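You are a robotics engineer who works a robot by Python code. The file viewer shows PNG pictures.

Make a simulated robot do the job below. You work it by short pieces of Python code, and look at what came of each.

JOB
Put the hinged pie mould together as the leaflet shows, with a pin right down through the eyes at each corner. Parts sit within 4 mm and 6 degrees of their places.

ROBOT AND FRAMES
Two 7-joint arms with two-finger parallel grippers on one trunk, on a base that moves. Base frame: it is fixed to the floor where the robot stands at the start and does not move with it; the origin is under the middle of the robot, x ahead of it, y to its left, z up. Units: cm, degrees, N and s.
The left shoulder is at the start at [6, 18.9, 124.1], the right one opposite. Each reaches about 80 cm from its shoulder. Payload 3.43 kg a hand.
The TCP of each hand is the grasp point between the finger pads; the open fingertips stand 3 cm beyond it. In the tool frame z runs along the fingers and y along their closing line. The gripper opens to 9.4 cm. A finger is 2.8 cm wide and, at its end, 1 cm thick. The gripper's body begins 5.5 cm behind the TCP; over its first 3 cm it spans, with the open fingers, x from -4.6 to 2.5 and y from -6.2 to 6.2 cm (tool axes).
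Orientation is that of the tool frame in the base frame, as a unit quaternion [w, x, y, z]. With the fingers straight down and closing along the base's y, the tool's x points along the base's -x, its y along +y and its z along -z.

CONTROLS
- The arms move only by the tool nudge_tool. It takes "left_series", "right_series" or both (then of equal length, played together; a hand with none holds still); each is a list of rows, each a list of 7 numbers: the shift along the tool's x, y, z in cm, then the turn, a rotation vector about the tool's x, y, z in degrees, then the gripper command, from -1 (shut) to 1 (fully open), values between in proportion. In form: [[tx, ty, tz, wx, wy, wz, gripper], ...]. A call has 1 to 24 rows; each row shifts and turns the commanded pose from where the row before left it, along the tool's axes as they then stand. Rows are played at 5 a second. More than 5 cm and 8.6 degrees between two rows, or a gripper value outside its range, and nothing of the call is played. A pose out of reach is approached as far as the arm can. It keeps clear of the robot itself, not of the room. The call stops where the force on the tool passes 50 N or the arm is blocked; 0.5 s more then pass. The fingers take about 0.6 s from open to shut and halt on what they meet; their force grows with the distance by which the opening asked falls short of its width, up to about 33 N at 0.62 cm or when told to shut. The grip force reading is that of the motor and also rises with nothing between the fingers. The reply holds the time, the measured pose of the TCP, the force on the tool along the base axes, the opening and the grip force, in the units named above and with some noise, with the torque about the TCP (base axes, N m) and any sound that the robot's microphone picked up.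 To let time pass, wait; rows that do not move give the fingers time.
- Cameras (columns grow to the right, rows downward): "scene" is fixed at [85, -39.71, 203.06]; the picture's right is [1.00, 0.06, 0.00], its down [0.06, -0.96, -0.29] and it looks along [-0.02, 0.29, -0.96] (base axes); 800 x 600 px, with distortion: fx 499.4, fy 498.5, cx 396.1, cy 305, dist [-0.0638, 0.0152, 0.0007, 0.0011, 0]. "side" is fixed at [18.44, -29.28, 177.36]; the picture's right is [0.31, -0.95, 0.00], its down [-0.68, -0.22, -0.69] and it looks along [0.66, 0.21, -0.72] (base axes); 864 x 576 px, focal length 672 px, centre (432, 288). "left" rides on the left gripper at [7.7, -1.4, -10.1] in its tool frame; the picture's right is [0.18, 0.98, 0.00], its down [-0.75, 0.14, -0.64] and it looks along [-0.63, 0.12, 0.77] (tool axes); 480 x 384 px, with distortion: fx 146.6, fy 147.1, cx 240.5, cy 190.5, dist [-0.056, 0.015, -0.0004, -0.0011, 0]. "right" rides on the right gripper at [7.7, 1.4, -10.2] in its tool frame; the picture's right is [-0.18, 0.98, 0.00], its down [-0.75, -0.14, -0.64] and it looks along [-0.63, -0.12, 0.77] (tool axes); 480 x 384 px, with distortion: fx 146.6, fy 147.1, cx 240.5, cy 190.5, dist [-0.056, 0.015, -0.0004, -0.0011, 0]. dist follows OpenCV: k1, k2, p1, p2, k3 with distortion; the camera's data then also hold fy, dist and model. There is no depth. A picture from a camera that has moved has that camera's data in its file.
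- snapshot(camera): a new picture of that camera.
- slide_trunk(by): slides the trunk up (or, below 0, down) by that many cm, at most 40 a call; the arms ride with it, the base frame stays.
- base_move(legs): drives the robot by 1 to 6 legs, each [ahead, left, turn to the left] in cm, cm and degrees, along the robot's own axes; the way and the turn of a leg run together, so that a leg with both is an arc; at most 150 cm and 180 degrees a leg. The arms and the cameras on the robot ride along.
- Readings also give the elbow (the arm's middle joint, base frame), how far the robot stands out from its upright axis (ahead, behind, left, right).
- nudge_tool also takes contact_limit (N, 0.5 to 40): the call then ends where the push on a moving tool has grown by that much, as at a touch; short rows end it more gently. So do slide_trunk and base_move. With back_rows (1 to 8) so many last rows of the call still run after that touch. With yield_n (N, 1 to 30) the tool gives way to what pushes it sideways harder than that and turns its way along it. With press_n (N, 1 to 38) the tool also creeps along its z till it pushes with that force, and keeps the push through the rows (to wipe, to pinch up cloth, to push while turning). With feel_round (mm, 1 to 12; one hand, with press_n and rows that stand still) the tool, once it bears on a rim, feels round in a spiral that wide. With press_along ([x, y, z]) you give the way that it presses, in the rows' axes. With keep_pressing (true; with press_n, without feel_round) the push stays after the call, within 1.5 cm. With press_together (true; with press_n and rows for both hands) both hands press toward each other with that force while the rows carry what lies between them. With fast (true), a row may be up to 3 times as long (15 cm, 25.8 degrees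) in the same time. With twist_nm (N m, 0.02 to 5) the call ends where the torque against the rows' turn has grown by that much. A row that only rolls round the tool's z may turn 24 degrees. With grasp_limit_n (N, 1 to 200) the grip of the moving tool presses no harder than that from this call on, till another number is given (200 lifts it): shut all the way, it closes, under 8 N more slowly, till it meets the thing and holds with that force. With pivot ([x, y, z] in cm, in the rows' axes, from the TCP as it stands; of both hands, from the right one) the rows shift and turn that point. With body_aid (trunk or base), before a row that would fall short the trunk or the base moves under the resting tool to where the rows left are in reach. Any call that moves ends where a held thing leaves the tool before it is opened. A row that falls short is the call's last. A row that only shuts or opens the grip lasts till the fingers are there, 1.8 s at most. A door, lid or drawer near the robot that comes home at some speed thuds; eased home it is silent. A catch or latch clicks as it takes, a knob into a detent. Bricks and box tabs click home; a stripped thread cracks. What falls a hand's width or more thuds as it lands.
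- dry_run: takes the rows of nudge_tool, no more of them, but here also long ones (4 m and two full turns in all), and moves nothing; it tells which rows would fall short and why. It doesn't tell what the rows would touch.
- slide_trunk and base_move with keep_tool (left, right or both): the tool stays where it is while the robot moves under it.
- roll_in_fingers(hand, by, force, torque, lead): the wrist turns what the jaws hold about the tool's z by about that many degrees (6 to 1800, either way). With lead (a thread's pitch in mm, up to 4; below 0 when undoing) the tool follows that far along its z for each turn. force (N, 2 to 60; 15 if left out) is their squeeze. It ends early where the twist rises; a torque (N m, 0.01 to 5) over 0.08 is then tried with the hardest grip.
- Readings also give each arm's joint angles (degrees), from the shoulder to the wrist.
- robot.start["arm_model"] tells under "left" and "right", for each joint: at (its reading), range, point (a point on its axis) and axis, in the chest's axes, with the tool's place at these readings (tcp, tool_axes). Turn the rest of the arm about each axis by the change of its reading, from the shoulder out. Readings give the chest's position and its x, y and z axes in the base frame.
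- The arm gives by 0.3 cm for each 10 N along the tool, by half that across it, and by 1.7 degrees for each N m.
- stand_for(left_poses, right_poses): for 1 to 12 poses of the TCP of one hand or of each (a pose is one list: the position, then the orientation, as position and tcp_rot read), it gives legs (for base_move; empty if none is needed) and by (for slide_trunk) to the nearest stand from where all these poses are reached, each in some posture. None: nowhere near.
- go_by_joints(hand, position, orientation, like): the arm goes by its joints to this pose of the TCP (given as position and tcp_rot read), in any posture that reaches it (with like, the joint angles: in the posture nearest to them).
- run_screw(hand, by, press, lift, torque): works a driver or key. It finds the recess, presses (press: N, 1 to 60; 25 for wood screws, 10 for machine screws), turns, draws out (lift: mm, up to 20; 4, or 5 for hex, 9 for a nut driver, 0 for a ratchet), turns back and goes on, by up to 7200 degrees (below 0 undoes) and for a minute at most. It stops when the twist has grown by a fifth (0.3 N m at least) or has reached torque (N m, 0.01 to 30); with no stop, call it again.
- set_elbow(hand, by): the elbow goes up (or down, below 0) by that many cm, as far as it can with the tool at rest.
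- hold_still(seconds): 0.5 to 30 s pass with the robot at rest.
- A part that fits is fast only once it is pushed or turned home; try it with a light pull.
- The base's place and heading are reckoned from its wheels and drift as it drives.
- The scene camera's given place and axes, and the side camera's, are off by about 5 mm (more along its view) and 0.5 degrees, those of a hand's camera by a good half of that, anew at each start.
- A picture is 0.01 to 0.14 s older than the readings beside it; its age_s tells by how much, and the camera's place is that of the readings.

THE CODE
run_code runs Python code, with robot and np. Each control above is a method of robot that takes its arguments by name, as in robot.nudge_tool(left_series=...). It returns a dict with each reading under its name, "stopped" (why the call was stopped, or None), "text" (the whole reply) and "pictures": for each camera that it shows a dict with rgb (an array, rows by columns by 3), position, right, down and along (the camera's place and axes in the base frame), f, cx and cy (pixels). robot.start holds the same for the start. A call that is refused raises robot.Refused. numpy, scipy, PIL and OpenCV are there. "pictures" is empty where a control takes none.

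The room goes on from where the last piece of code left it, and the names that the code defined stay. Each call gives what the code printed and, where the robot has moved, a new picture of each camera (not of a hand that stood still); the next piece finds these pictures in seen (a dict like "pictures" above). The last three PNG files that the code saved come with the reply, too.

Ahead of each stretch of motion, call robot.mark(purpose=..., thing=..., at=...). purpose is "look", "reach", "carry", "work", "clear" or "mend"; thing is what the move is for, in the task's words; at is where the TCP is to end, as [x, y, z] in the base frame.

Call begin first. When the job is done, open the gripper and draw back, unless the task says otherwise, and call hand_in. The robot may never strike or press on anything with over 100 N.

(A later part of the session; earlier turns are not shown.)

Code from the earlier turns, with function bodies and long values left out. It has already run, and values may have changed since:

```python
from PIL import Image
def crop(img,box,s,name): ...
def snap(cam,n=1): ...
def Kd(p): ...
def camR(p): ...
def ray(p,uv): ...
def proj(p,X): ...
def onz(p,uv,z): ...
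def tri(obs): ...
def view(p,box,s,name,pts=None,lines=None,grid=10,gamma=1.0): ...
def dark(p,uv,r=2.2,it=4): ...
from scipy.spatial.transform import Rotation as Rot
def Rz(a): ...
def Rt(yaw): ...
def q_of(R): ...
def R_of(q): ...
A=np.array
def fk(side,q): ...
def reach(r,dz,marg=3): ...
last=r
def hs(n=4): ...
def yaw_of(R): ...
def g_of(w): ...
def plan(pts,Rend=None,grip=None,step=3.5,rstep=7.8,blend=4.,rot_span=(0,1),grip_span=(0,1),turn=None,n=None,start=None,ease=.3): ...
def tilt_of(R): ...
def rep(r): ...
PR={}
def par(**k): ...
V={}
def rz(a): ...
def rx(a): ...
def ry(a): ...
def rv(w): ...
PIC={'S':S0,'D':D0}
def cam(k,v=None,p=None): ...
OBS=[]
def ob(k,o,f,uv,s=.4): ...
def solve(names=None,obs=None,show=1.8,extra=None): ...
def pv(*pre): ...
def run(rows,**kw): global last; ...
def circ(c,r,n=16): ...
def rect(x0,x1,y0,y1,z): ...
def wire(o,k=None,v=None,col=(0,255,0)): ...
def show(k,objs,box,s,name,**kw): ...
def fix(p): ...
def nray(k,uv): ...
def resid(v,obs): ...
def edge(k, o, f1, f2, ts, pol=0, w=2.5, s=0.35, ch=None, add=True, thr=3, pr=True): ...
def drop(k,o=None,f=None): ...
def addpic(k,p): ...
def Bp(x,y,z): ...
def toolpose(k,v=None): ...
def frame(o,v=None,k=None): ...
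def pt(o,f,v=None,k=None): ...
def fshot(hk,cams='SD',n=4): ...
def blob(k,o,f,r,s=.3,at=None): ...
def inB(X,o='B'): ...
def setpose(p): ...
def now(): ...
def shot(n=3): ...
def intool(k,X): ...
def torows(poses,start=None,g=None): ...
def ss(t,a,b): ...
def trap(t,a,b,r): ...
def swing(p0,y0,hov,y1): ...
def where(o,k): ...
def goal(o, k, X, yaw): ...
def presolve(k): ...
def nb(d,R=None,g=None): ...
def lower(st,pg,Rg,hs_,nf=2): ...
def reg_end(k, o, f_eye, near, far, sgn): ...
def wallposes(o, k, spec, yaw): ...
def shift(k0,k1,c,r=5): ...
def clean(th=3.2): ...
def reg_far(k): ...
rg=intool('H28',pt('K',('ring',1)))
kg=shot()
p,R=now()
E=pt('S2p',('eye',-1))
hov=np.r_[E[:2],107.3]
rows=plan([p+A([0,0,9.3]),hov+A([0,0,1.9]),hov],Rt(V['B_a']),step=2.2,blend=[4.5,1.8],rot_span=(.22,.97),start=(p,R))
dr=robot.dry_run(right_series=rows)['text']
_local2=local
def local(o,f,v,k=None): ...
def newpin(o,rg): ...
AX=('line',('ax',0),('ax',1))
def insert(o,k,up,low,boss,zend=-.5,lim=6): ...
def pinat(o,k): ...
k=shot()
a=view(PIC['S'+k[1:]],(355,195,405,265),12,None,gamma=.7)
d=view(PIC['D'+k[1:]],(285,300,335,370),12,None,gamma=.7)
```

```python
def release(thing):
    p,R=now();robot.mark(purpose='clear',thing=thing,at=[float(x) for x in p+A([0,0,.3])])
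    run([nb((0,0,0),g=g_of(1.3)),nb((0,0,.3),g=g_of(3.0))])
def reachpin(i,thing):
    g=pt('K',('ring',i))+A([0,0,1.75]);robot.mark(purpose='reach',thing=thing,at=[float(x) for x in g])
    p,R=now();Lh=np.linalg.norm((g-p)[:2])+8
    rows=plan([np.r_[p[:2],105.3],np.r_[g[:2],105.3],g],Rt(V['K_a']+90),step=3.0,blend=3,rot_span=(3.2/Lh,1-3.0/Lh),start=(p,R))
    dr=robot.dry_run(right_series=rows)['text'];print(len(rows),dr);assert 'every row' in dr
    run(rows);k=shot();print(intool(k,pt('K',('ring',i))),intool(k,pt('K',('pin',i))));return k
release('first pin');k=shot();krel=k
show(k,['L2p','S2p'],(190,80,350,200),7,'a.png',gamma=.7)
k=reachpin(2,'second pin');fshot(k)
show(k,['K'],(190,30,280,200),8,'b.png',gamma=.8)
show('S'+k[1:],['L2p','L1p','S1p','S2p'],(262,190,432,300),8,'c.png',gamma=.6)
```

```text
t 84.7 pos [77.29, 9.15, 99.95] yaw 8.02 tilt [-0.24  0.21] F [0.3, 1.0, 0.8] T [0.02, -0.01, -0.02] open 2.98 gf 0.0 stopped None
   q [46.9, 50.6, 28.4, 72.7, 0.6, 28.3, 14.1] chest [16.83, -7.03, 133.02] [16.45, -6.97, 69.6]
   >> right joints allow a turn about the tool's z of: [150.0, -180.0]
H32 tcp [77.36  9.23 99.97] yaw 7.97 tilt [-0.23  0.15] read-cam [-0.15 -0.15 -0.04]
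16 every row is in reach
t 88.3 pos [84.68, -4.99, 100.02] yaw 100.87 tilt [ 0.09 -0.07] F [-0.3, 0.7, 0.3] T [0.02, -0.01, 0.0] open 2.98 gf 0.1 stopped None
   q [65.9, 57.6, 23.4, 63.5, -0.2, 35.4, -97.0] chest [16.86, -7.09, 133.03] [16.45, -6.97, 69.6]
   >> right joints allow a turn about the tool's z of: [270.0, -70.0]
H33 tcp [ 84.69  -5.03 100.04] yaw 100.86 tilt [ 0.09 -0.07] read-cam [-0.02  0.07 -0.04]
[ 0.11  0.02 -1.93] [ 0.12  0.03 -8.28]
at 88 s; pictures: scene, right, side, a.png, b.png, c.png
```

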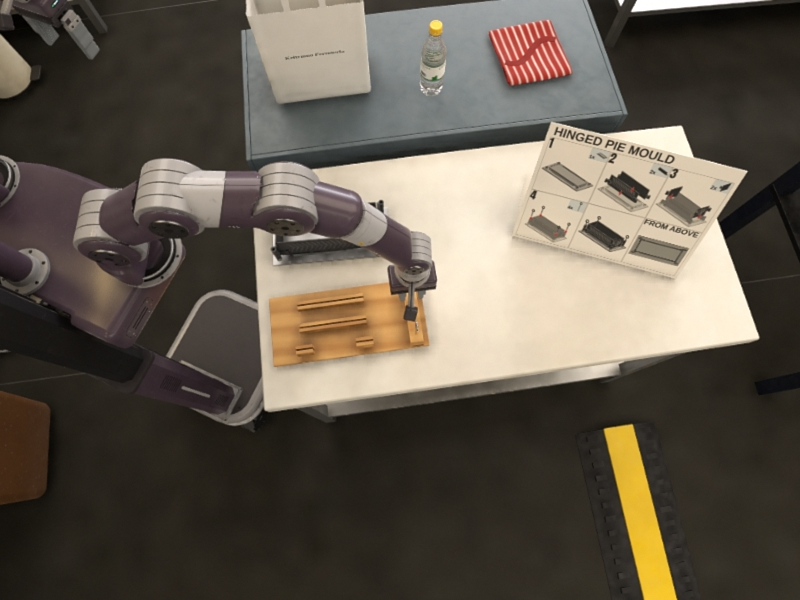

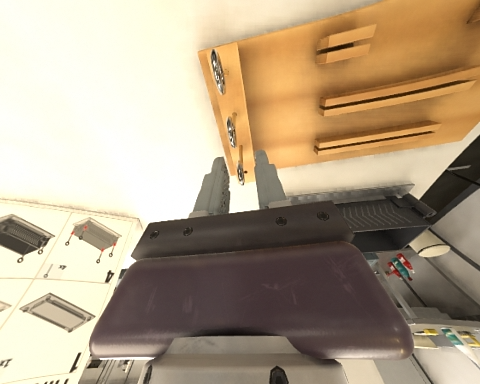

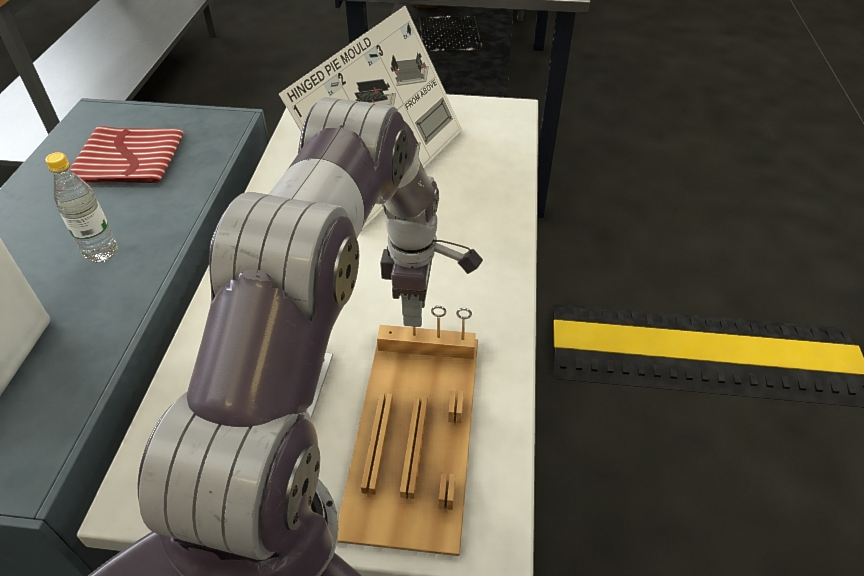

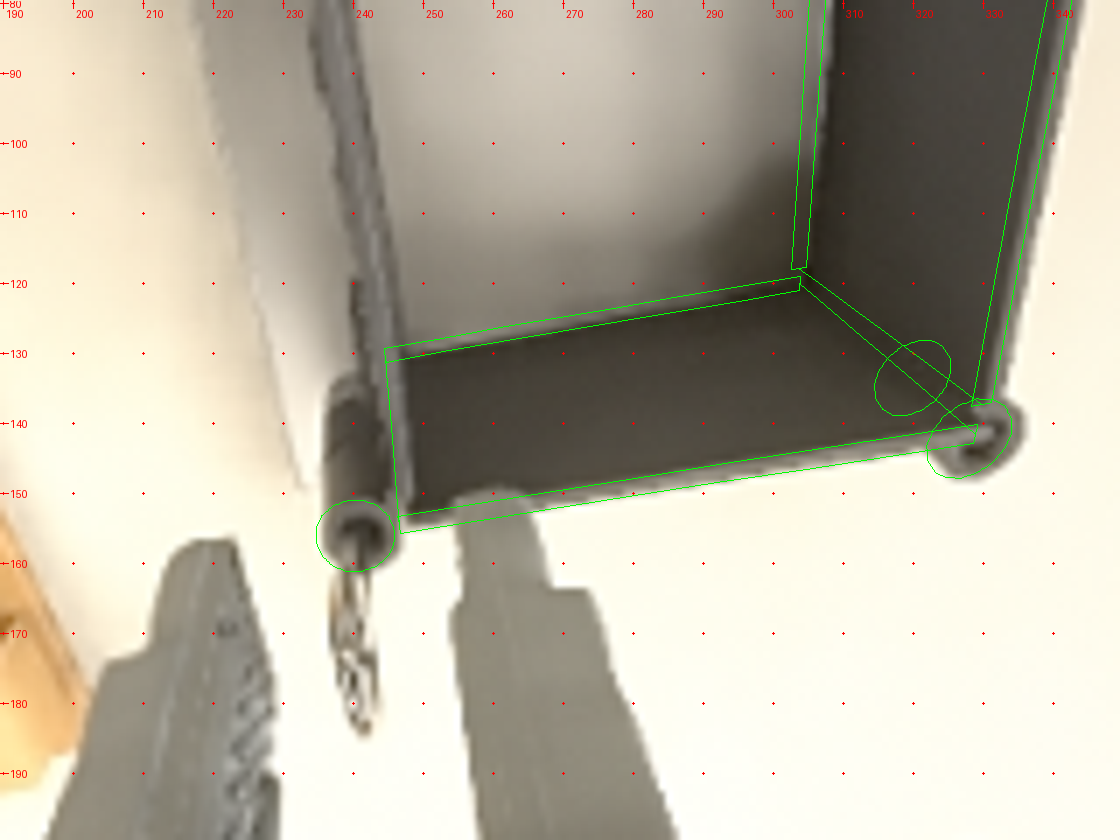

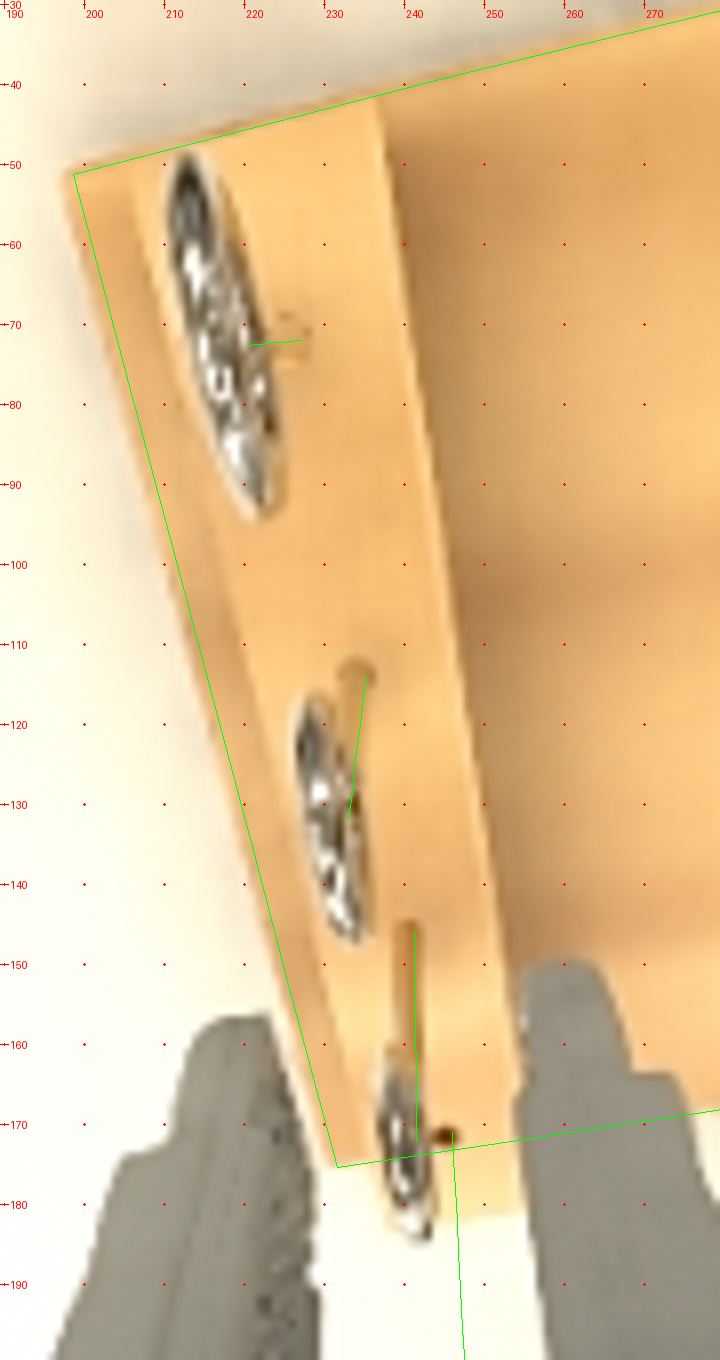

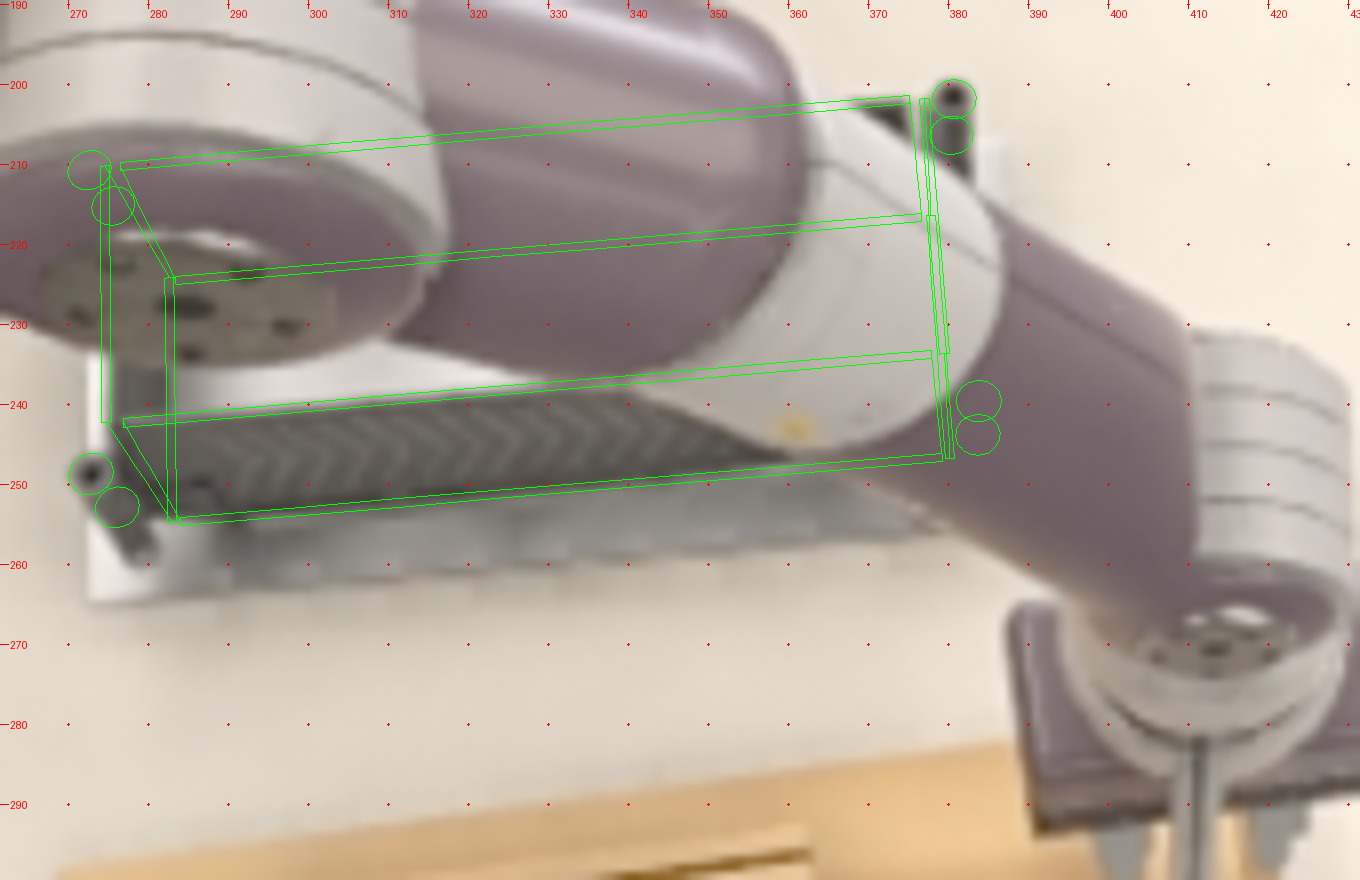

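```python
for f,a,s in [(('pin',2),(240.5,146.3),.5),(('pin',3),(234,113.8),.5),(('pin',4),(225.8,71.8),.5),(('ring',2),(240.2,172.3),.7),(('ring',3),(231,132.3),.7),(('ring',4),(217.5,72.7),.7)]: ob('H33','K',f,a,s)
blob('H33','K',('pin',1),1.8,s=.4)
par(S2pq_x=(V['S2p_x'],.06),S2pq_y=(V['S2p_y'],.1),S2pq_a=(V['S2p_a'],.5),S2pq_l=(V['S2p_l'],1))
blob('S33','S2pq',('eye',1),1.6)
def recent(*ks): 
    names=[n for n in PR if any(n.startswith(x+'n') or n.startswith(x+'_') for x in ks)]
    solve(names,[o for o in OBS if PIC[o[0]].get('hk',o[0]) in ks or o[1] in ks],extra=[],show=2.5)
solve(show=2.7)
def takepin(i,kk,o,thing,E,via):
    rg=intool(kk,pt('K',('ring',i)));print(rg)
    run([[0,float(np.clip(rg[1]+.02,-.3,.3)),0,0,0,0,g_of(1.6)],[0,0,0,0,0,0,-1]])
    assert last['right_grip_force']>20 and last['right_opening']>.2
    newpin(o,rg);p,R=now();hov=np.r_[E[:2]-(rz(V['B_a'])@A([rg[0],0,0]))[:2],105.3-rg[2]]
    robot.mark(purpose='carry',thing=thing,at=[float(x) for x in hov])
    pts=[p+A([0,0,9.3])]+[np.r_[v[:2],hov[2]+2.1] for v in via]+[hov+A([0,0,2.1]),hov]
    Lh=np.linalg.norm(np.diff([p]+pts,axis=0),axis=1).sum()
    rows=plan(pts,Rt(V['B_a']),step=2.8,blend=[4.5]+[8]*len(via)+[1.9],rot_span=(4.5/Lh,1-1./Lh),start=(p,R))
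    dr=robot.dry_run(right_series=rows)['text'];print(len(rows),dr);assert 'every row' in dr
    run(rows);k=shot();fshot(k,'S');pinat(o,k);return k
k=takepin(2,'H33','P2h','second pin',pt('S2pq',('eye',1)),[Bp(17.8,1,0)])
def pinviews(k,o,objs):
    c=cam(k);ln=[(A([pt(o,('ax',.2),None,k),pt(o,('ax',1),None,k)]),(255,0,255))]
    a=view(c,(220,110,260,170),16,None,gamma=.7);b=view(c,(220,110,260,170),16,None,gamma=.7,lines=ln+sum([wire(x,k) for x in objs],[]))
    Image.fromarray(np.hstack([A(a),A(b)])).save('a.png')
    s='S'+k[1:];c=cam(s);u,v=proj(c,pt(o,('ax',1),None,k));bx=(int(u)-20,int(v)-25,int(u)+20,int(v)+20)
    a=view(c,bx,16,None,gamma=.7);b=view(c,bx,16,None,gamma=.7,lines=ln+sum([wire(x,k) for x in objs],[]))
    Image.fromarray(np.hstack([A(a),A(b)])).save('b.png')
pinviews(k,'P2h',['S2pq'])
```

```text
H33 K ('pin', 1) [245.21 171.57] [-0.85  0.49]
S33 S2pq ('eye', 1) [380.66 201.6 ] [-0.13 -0.29]
rms 0.471930267107873
[ 0.1  -0.11 -1.91]
t 89.3 pos [84.66, -4.91, 99.87] yaw 100.87 tilt [ 0.02 -0.16] F [0.7, -0.7, 1.6] T [-0.04, -0.06, 0.0] open 0.37 gf 32.7 stopped None
   q [65.7, 57.9, 23.2, 63.1, -0.3, 35.6, -96.7] chest [16.87, -7.11, 133.03] [16.45, -6.97, 69.6]
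   >> right joints allow a turn about the tool's z of: [270.0, -70.0]
16 every row is in reach
t 92.8 pos [76.08, 19.28, 107.17] yaw 8.02 tilt [ 0.02 -0.23] F [0.2, -0.3, -0.5] T [0.01, 0.02, 0.01] open 0.37 gf 32.7 stopped None
   q [35.0, 47.1, 22.9, 69.3, -0.2, 40.6, 26.8] chest [16.78, -7.08, 133.05] [16.45, -6.97, 69.6]
   >> right joints allow a turn about the tool's z of: [140.0, -190.0]
H34 tcp [ 76.16  19.25 107.21] yaw 8.00 tilt [ 0.04 -0.21] read-cam [-0.16  0.06 -0.07]
tip [13.36  5.02  7.52] ring [13.36  5.05 16.92]
at 93 s; pictures: scene, right, side, a.png, b.png
```

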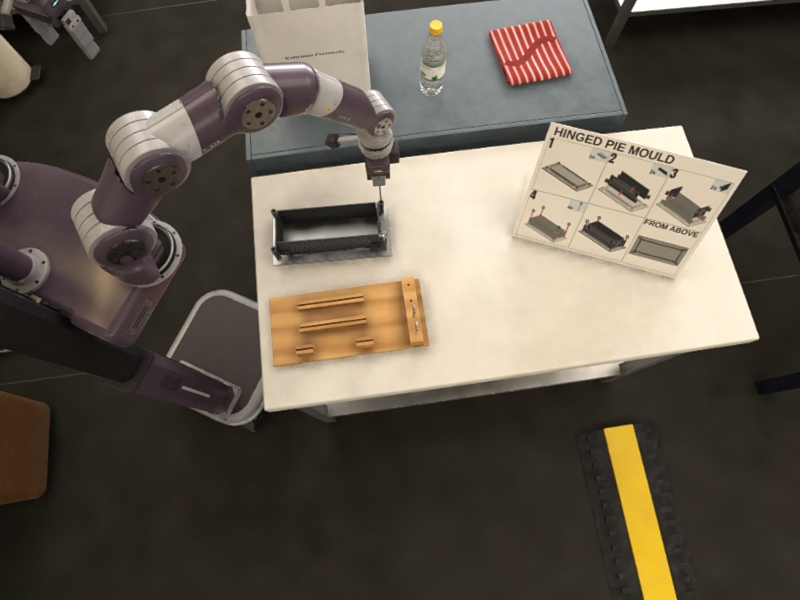

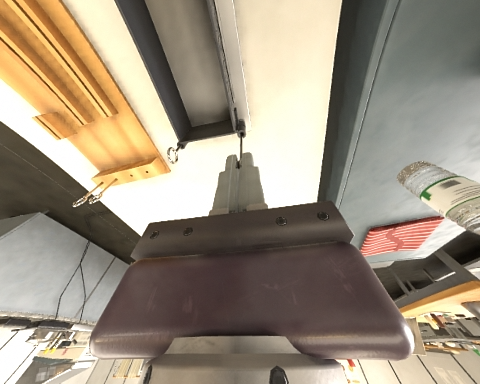

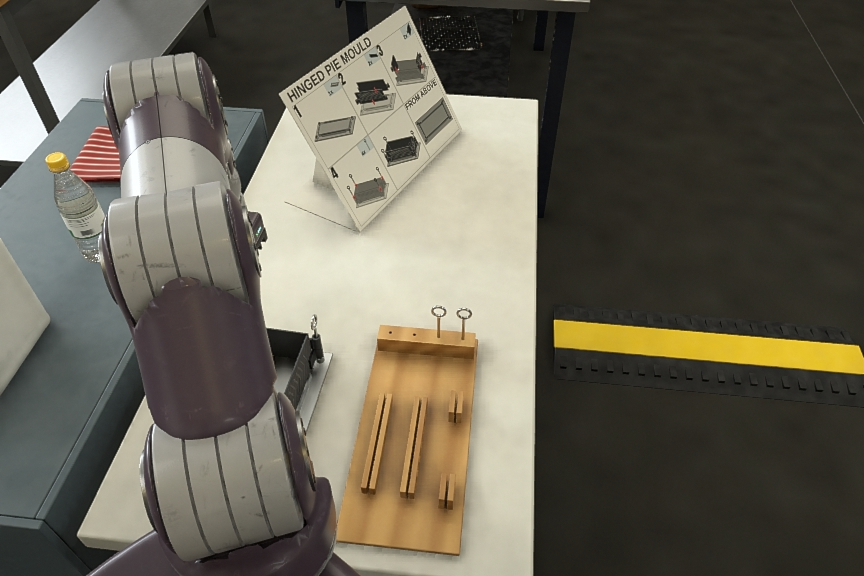

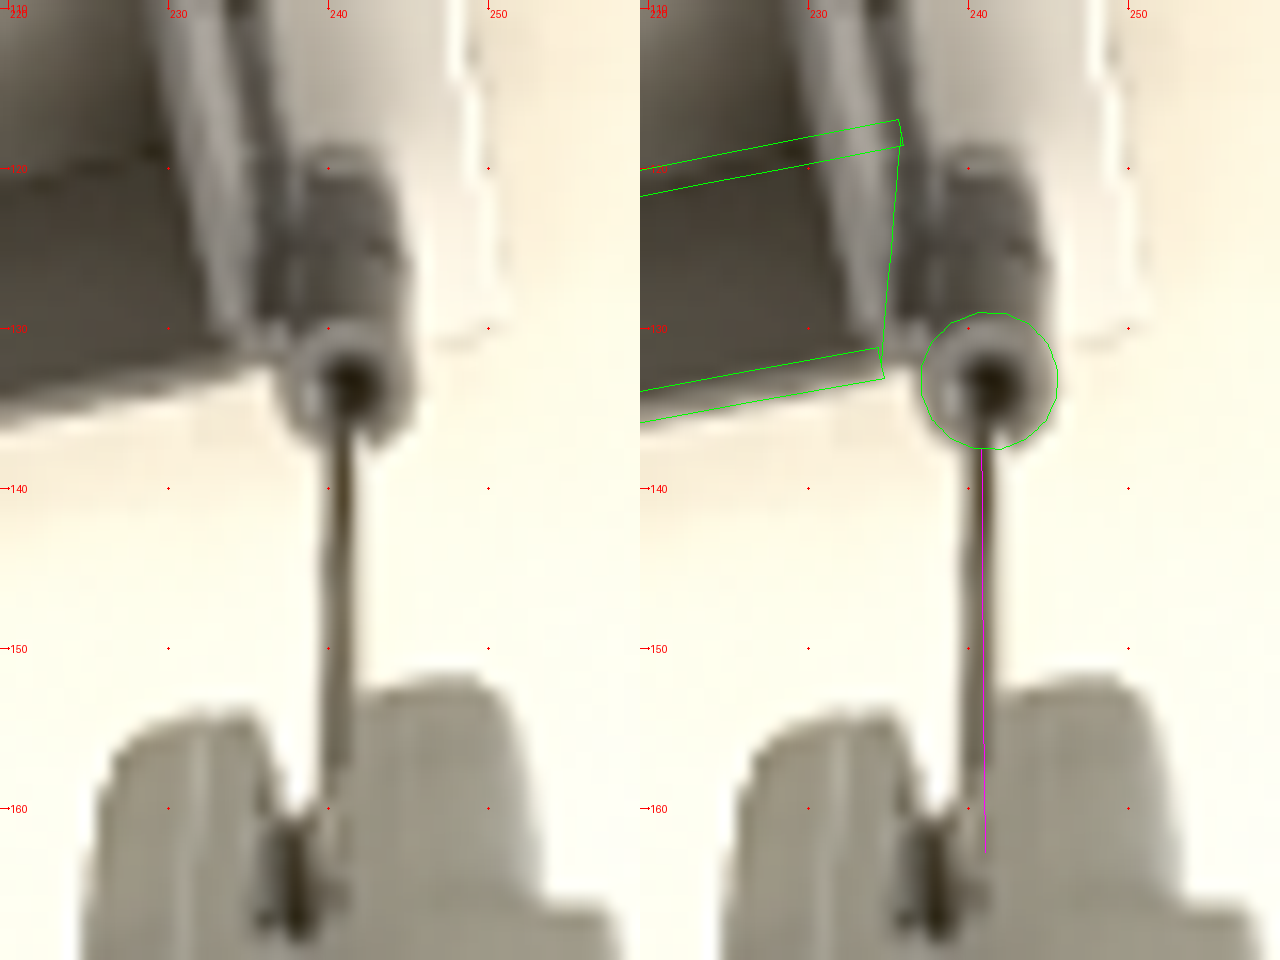

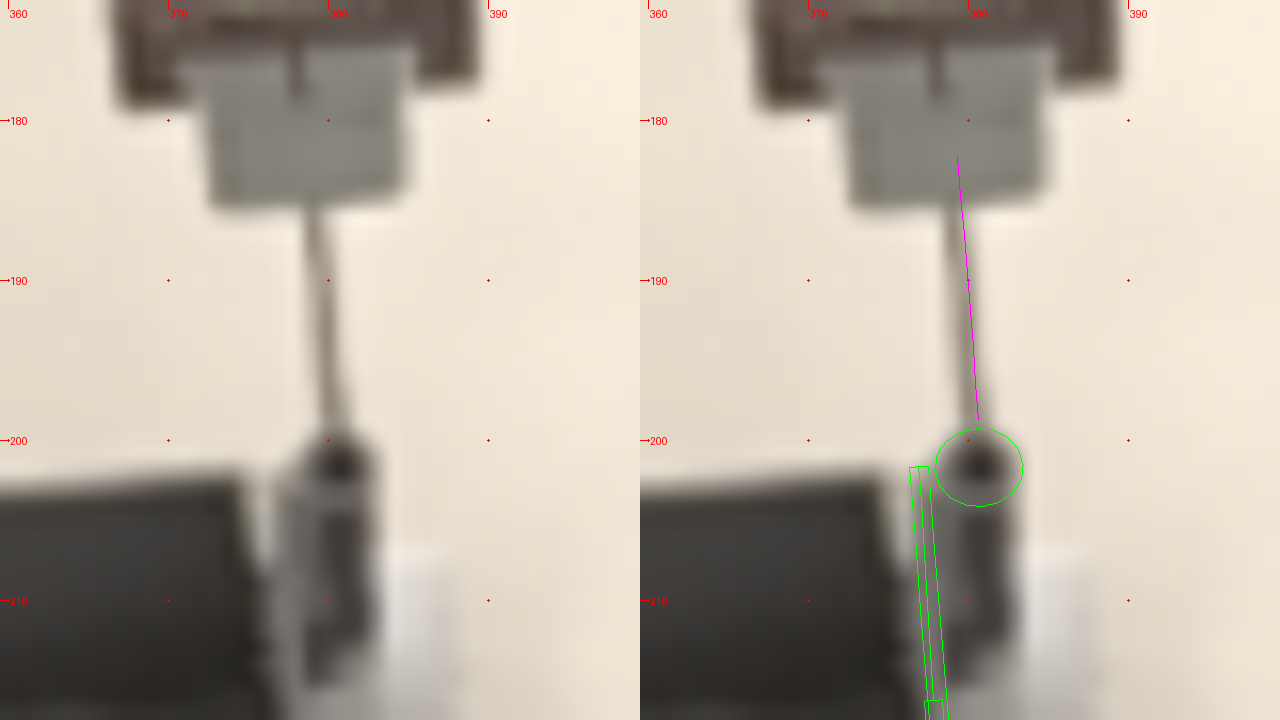

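```python
for uv in [(240.8,140),(240.6,150)]: ob('H34','P2h',AX,uv,.3)
for uv in [(379.3,187),(380.4,198)]: ob('S34','P2h',AX,uv,.3)
ob('H34','S2pq',('eye',1),(241.1,133.5),.3);ob('H34','B',('plate',1,1),(251,129.9),.6)
recent('H34','P2h','S2pq');pinat('P2h','H34');up=inB(pt('S2pq',('eye',1)));low=inB(pt('L2p',('eye',-1)));print(up,low)
assert np.linalg.norm((inB(pt('P2h',('ax',1),None,'H34'))-up)[:2])<.4
robot.mark(purpose='work',thing='second pin',at=[float(x) for x in Bp(13.1,5.1,11.3)])
insert('P2h','H34',up,low,(V['EX'],V['EY']))
k=shot();pinat('P2h',k)
view(PIC[k],(130,80,290,200),7,'a.png',gamma=.7)
```

```text
rms 0.30595195966281635
tip [13.3   5.01  7.52] ring [13.3   5.04 16.91]
[13.3   5.08  5.91] [13.15  5.11  3.54]
19
t 97.1 pos [75.96, 19.31, 99.87] yaw 8.02 tilt [-0.12  0.11] F [-0.4, -0.8, 0.4] T [-0.13, 0.02, 0.0] open 0.37 gf 32.7 stopped stopped in row 19 (right hand): the force on the tool changed by as much as was asked; the commanded pose now lies on the row's line, as far along as the tool got
   q [35.0, 57.5, 24.0, 63.4, 0.3, 35.0, 26.3] chest [16.61, -7.06, 133.07] [16.45, -6.97, 69.6]
   >> right joints allow a turn about the tool's z of: [140.0, -200.0]
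   >> stopped in row 19 (right hand): the force on the tool changed by as much as was asked; the commanded pose now lies on the row's line, as far along as the tool got
H35 tcp [75.98 19.29 99.88] yaw 7.99 tilt [-0.09  0.05] read-cam [-0.04  0.04 -0.02]
tip [13.12  5.12  0.2 ] ring [13.14  5.11  9.59]
at 97 s; pictures: scene, right, side, a.png
```

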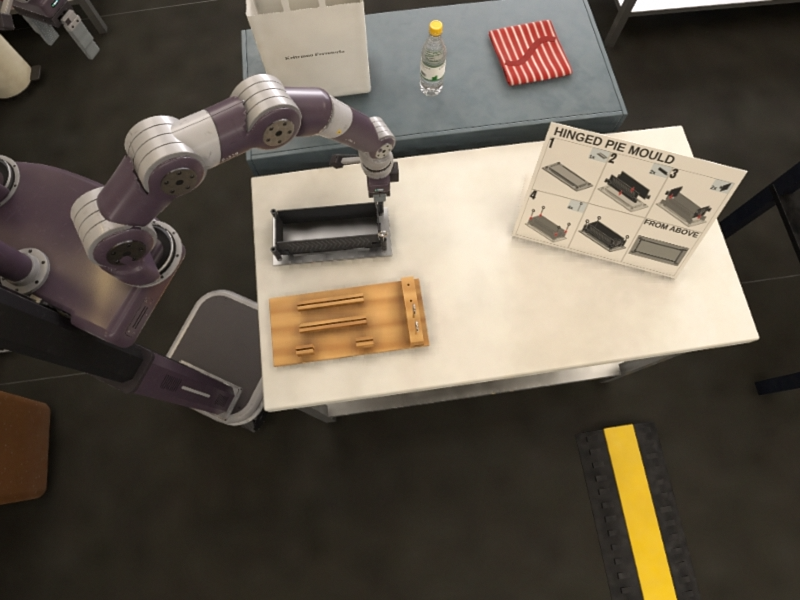

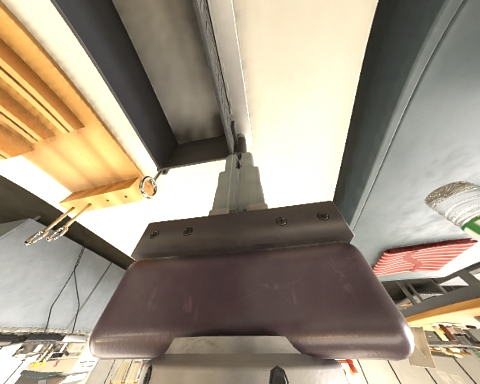

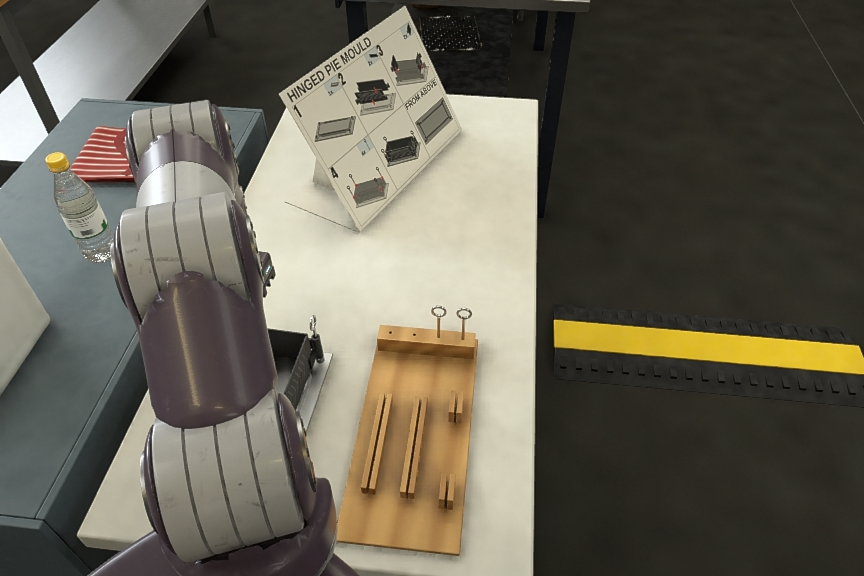

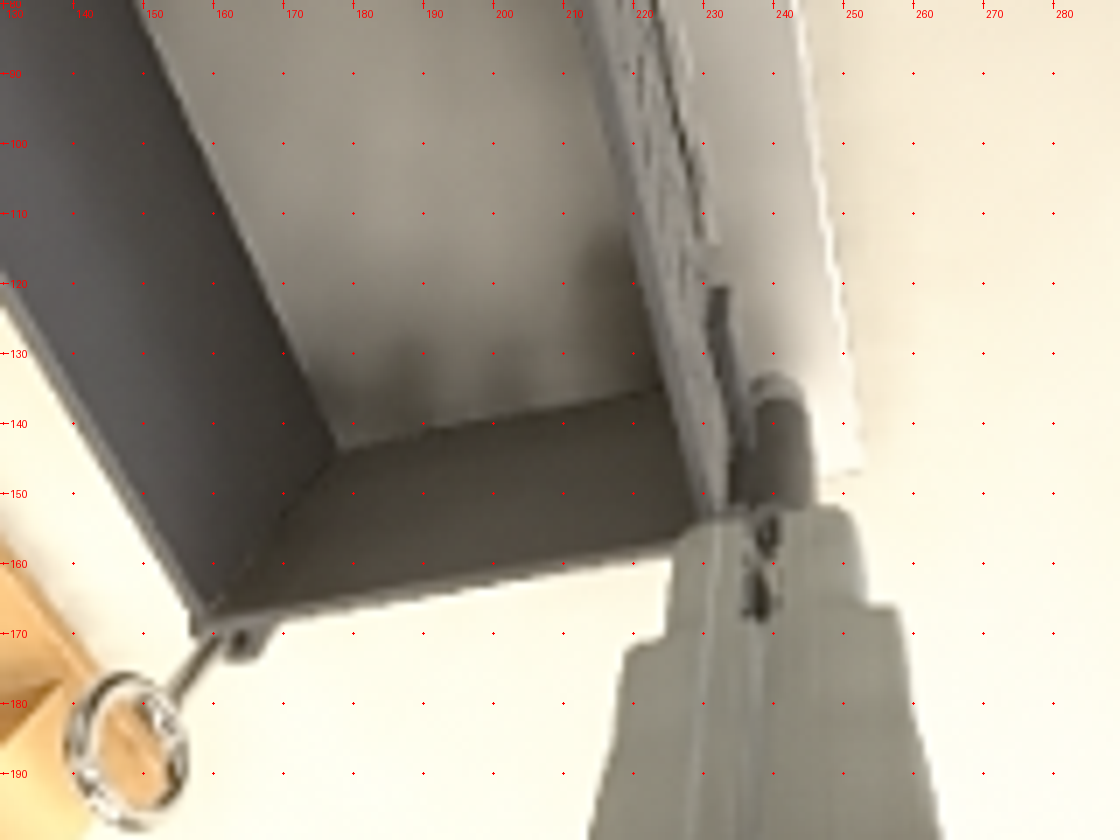

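```python
release('second pin')
k=reachpin(3,'third pin');fshot(k,'S')
show(k,['K'],(190,60,280,200),8,'b.png',gamma=.8)
show('S'+k[1:],['L2p','L1p','S1p'],(262,180,412,280),9,'c.png',gamma=.6)
```

```text
t 97.8 pos [75.84, 19.3, 100.16] yaw 8.02 tilt [-0.11 -0.01] F [-0.3, 0.3, 1.0] T [-0.02, 0.0, -0.01] open 3.07 gf 0.0 stopped None
   q [34.9, 57.0, 24.0, 63.7, 0.3, 35.1, 26.4] chest [16.61, -7.04, 133.07] [16.45, -6.97, 69.6]
   >> right joints allow a turn about the tool's z of: [140.0, -200.0]
16 every row is in reach
t 101.5 pos [85.58, -8.96, 99.63] yaw 100.71 tilt [-0.21  0.47] F [-0.3, -0.3, 0.0] T [0.0, -0.03, -0.01] open 3.07 gf 0.1 stopped None
   q [70.8, 60.0, 22.6, 60.0, 0.9, 37.5, -102.7] chest [16.78, -7.12, 133.14] [16.45, -6.97, 69.6]
   >> right joints allow a turn about the tool's z of: [270.0, -70.0]
H36 tcp [85.62 -8.96 99.69] yaw 100.75 tilt [-0.09  0.5 ] read-cam [-0.08 -0.   -0.12]
[ 0.14  0.16 -1.59] [ 0.09  0.16 -7.94]
at 101 s; pictures: scene, right, side, b.png, c.png
```

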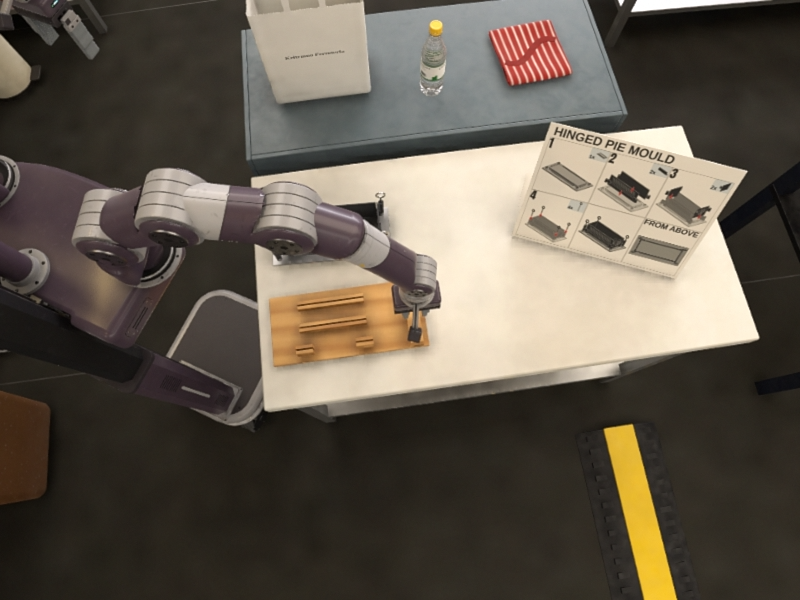

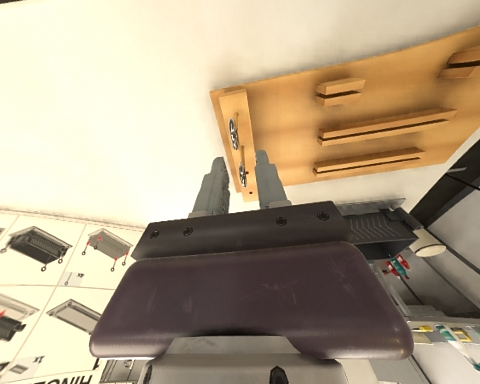

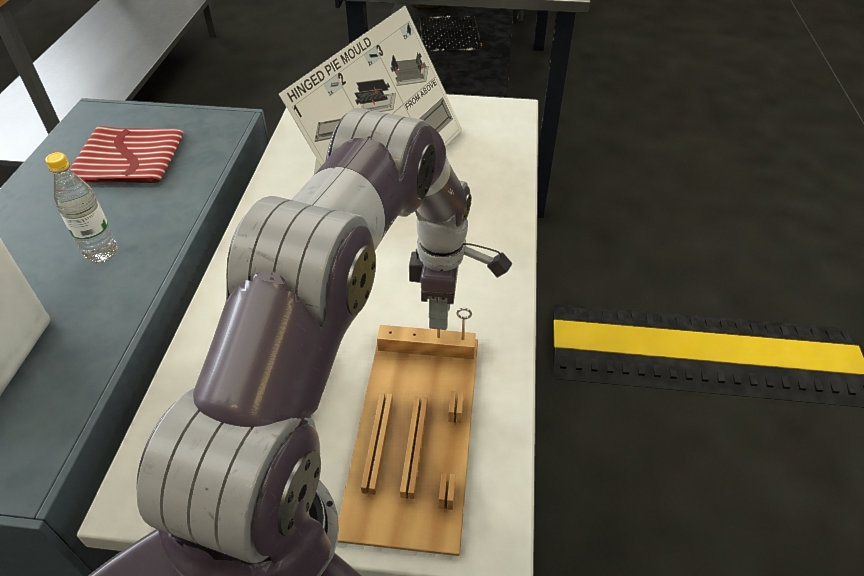

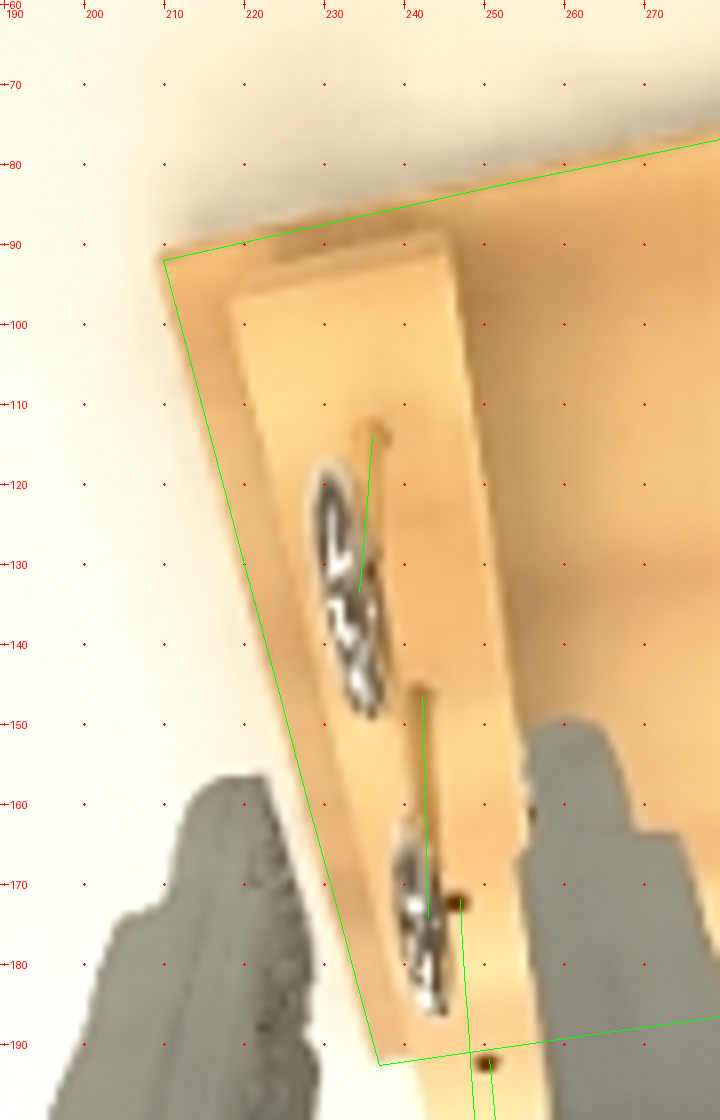

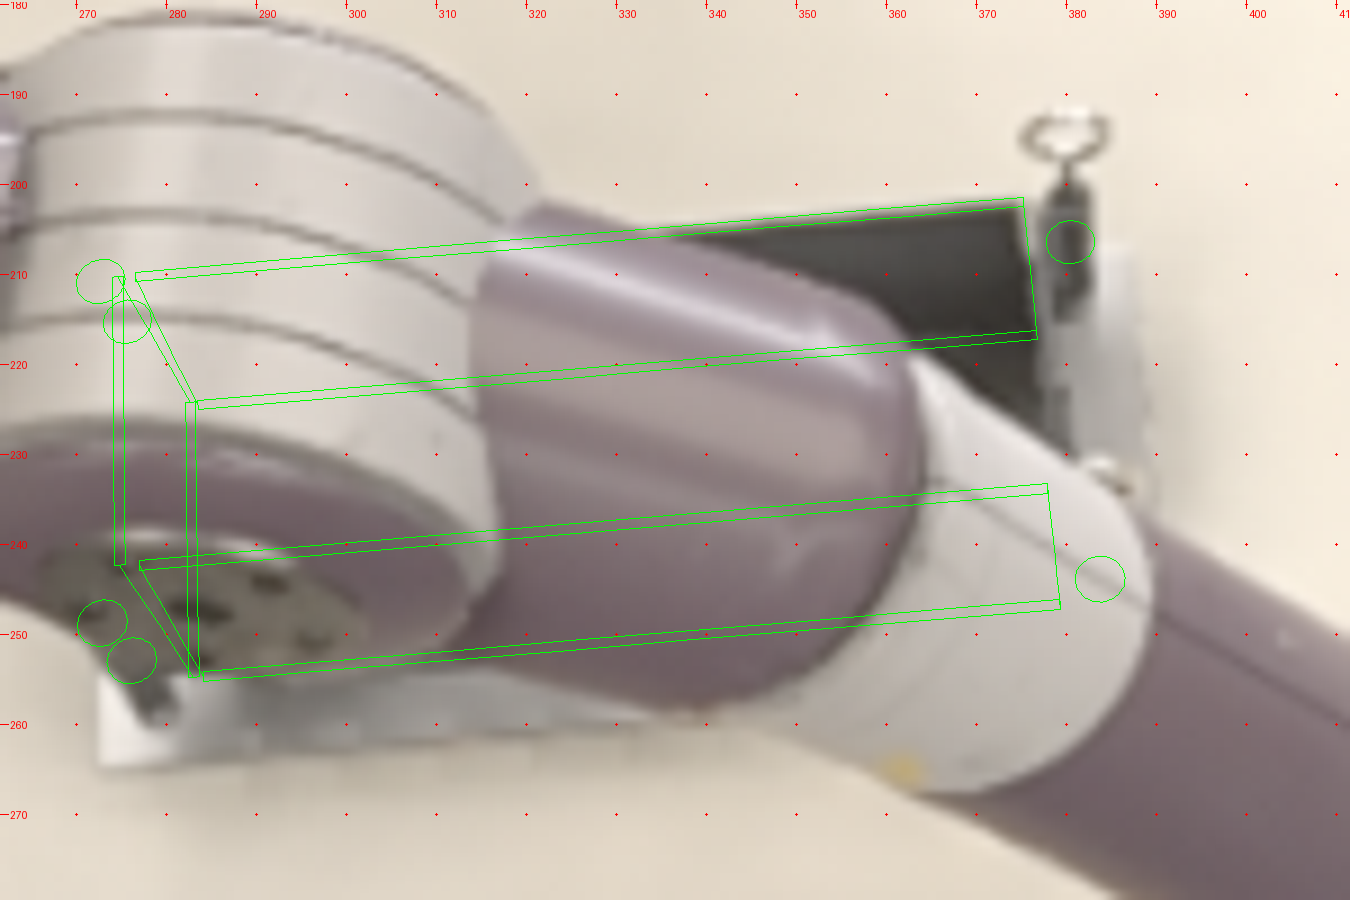

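```python
for f,a,s in [(('pin',3),(242.1,146.6),.5),(('pin',4),(235.9,113.9),.5),(('ring',3),(242.1,174),.7),(('ring',4),(233.3,134.2),.7)]: ob('H36','K',f,a,s)
blob('H36','K',('pin',1),1.8,s=.4);recent('H36')
k=takepin(3,'H36','P3h','third pin',pt('S1p',('eye',-1)),[])
pinviews(k,'P3h',['S1p'])
```

```text
H36 K ('pin', 1) [250.35 192.46] [-0.38  0.48]
rms 0.6032210183849356
[ 0.14  0.11 -1.57]
t 102.1 pos [85.44, -8.84, 99.69] yaw 100.71 tilt [0.37 0.44] F [-0.2, 0.6, 0.3] T [0.0, -0.01, 0.03] open 0.38 gf 32.9 stopped None
   q [70.8, 59.2, 23.3, 60.9, 0.9, 36.2, -102.7] chest [16.78, -7.12, 133.14] [16.45, -6.97, 69.6]
   >> right joints allow a turn about the tool's z of: [270.0, -70.0]
21 every row is in reach
t 106.9 pos [49.38, 15.43, 107.16] yaw 8.49 tilt [-0.33 -0.14] F [0.0, -0.6, 0.5] T [0.01, -0.01, 0.0] open 0.38 gf 32.8 stopped None
   q [8.7, 13.9, 45.2, 111.6, 1.6, 9.5, 50.8] chest [16.6, -7.03, 133.13] [16.45, -6.97, 69.6]
   >> right joints allow a turn about the tool's z of: [120.0, -220.0]
H37 tcp [ 49.44  15.49 107.09] yaw 8.50 tilt [-0.29 -0.22] read-cam [-0.12 -0.12  0.13]
tip [-13.64   5.     7.74] ring [-13.59   5.03  17.14]
at 107 s; pictures: scene, right, side, a.png, b.png
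```

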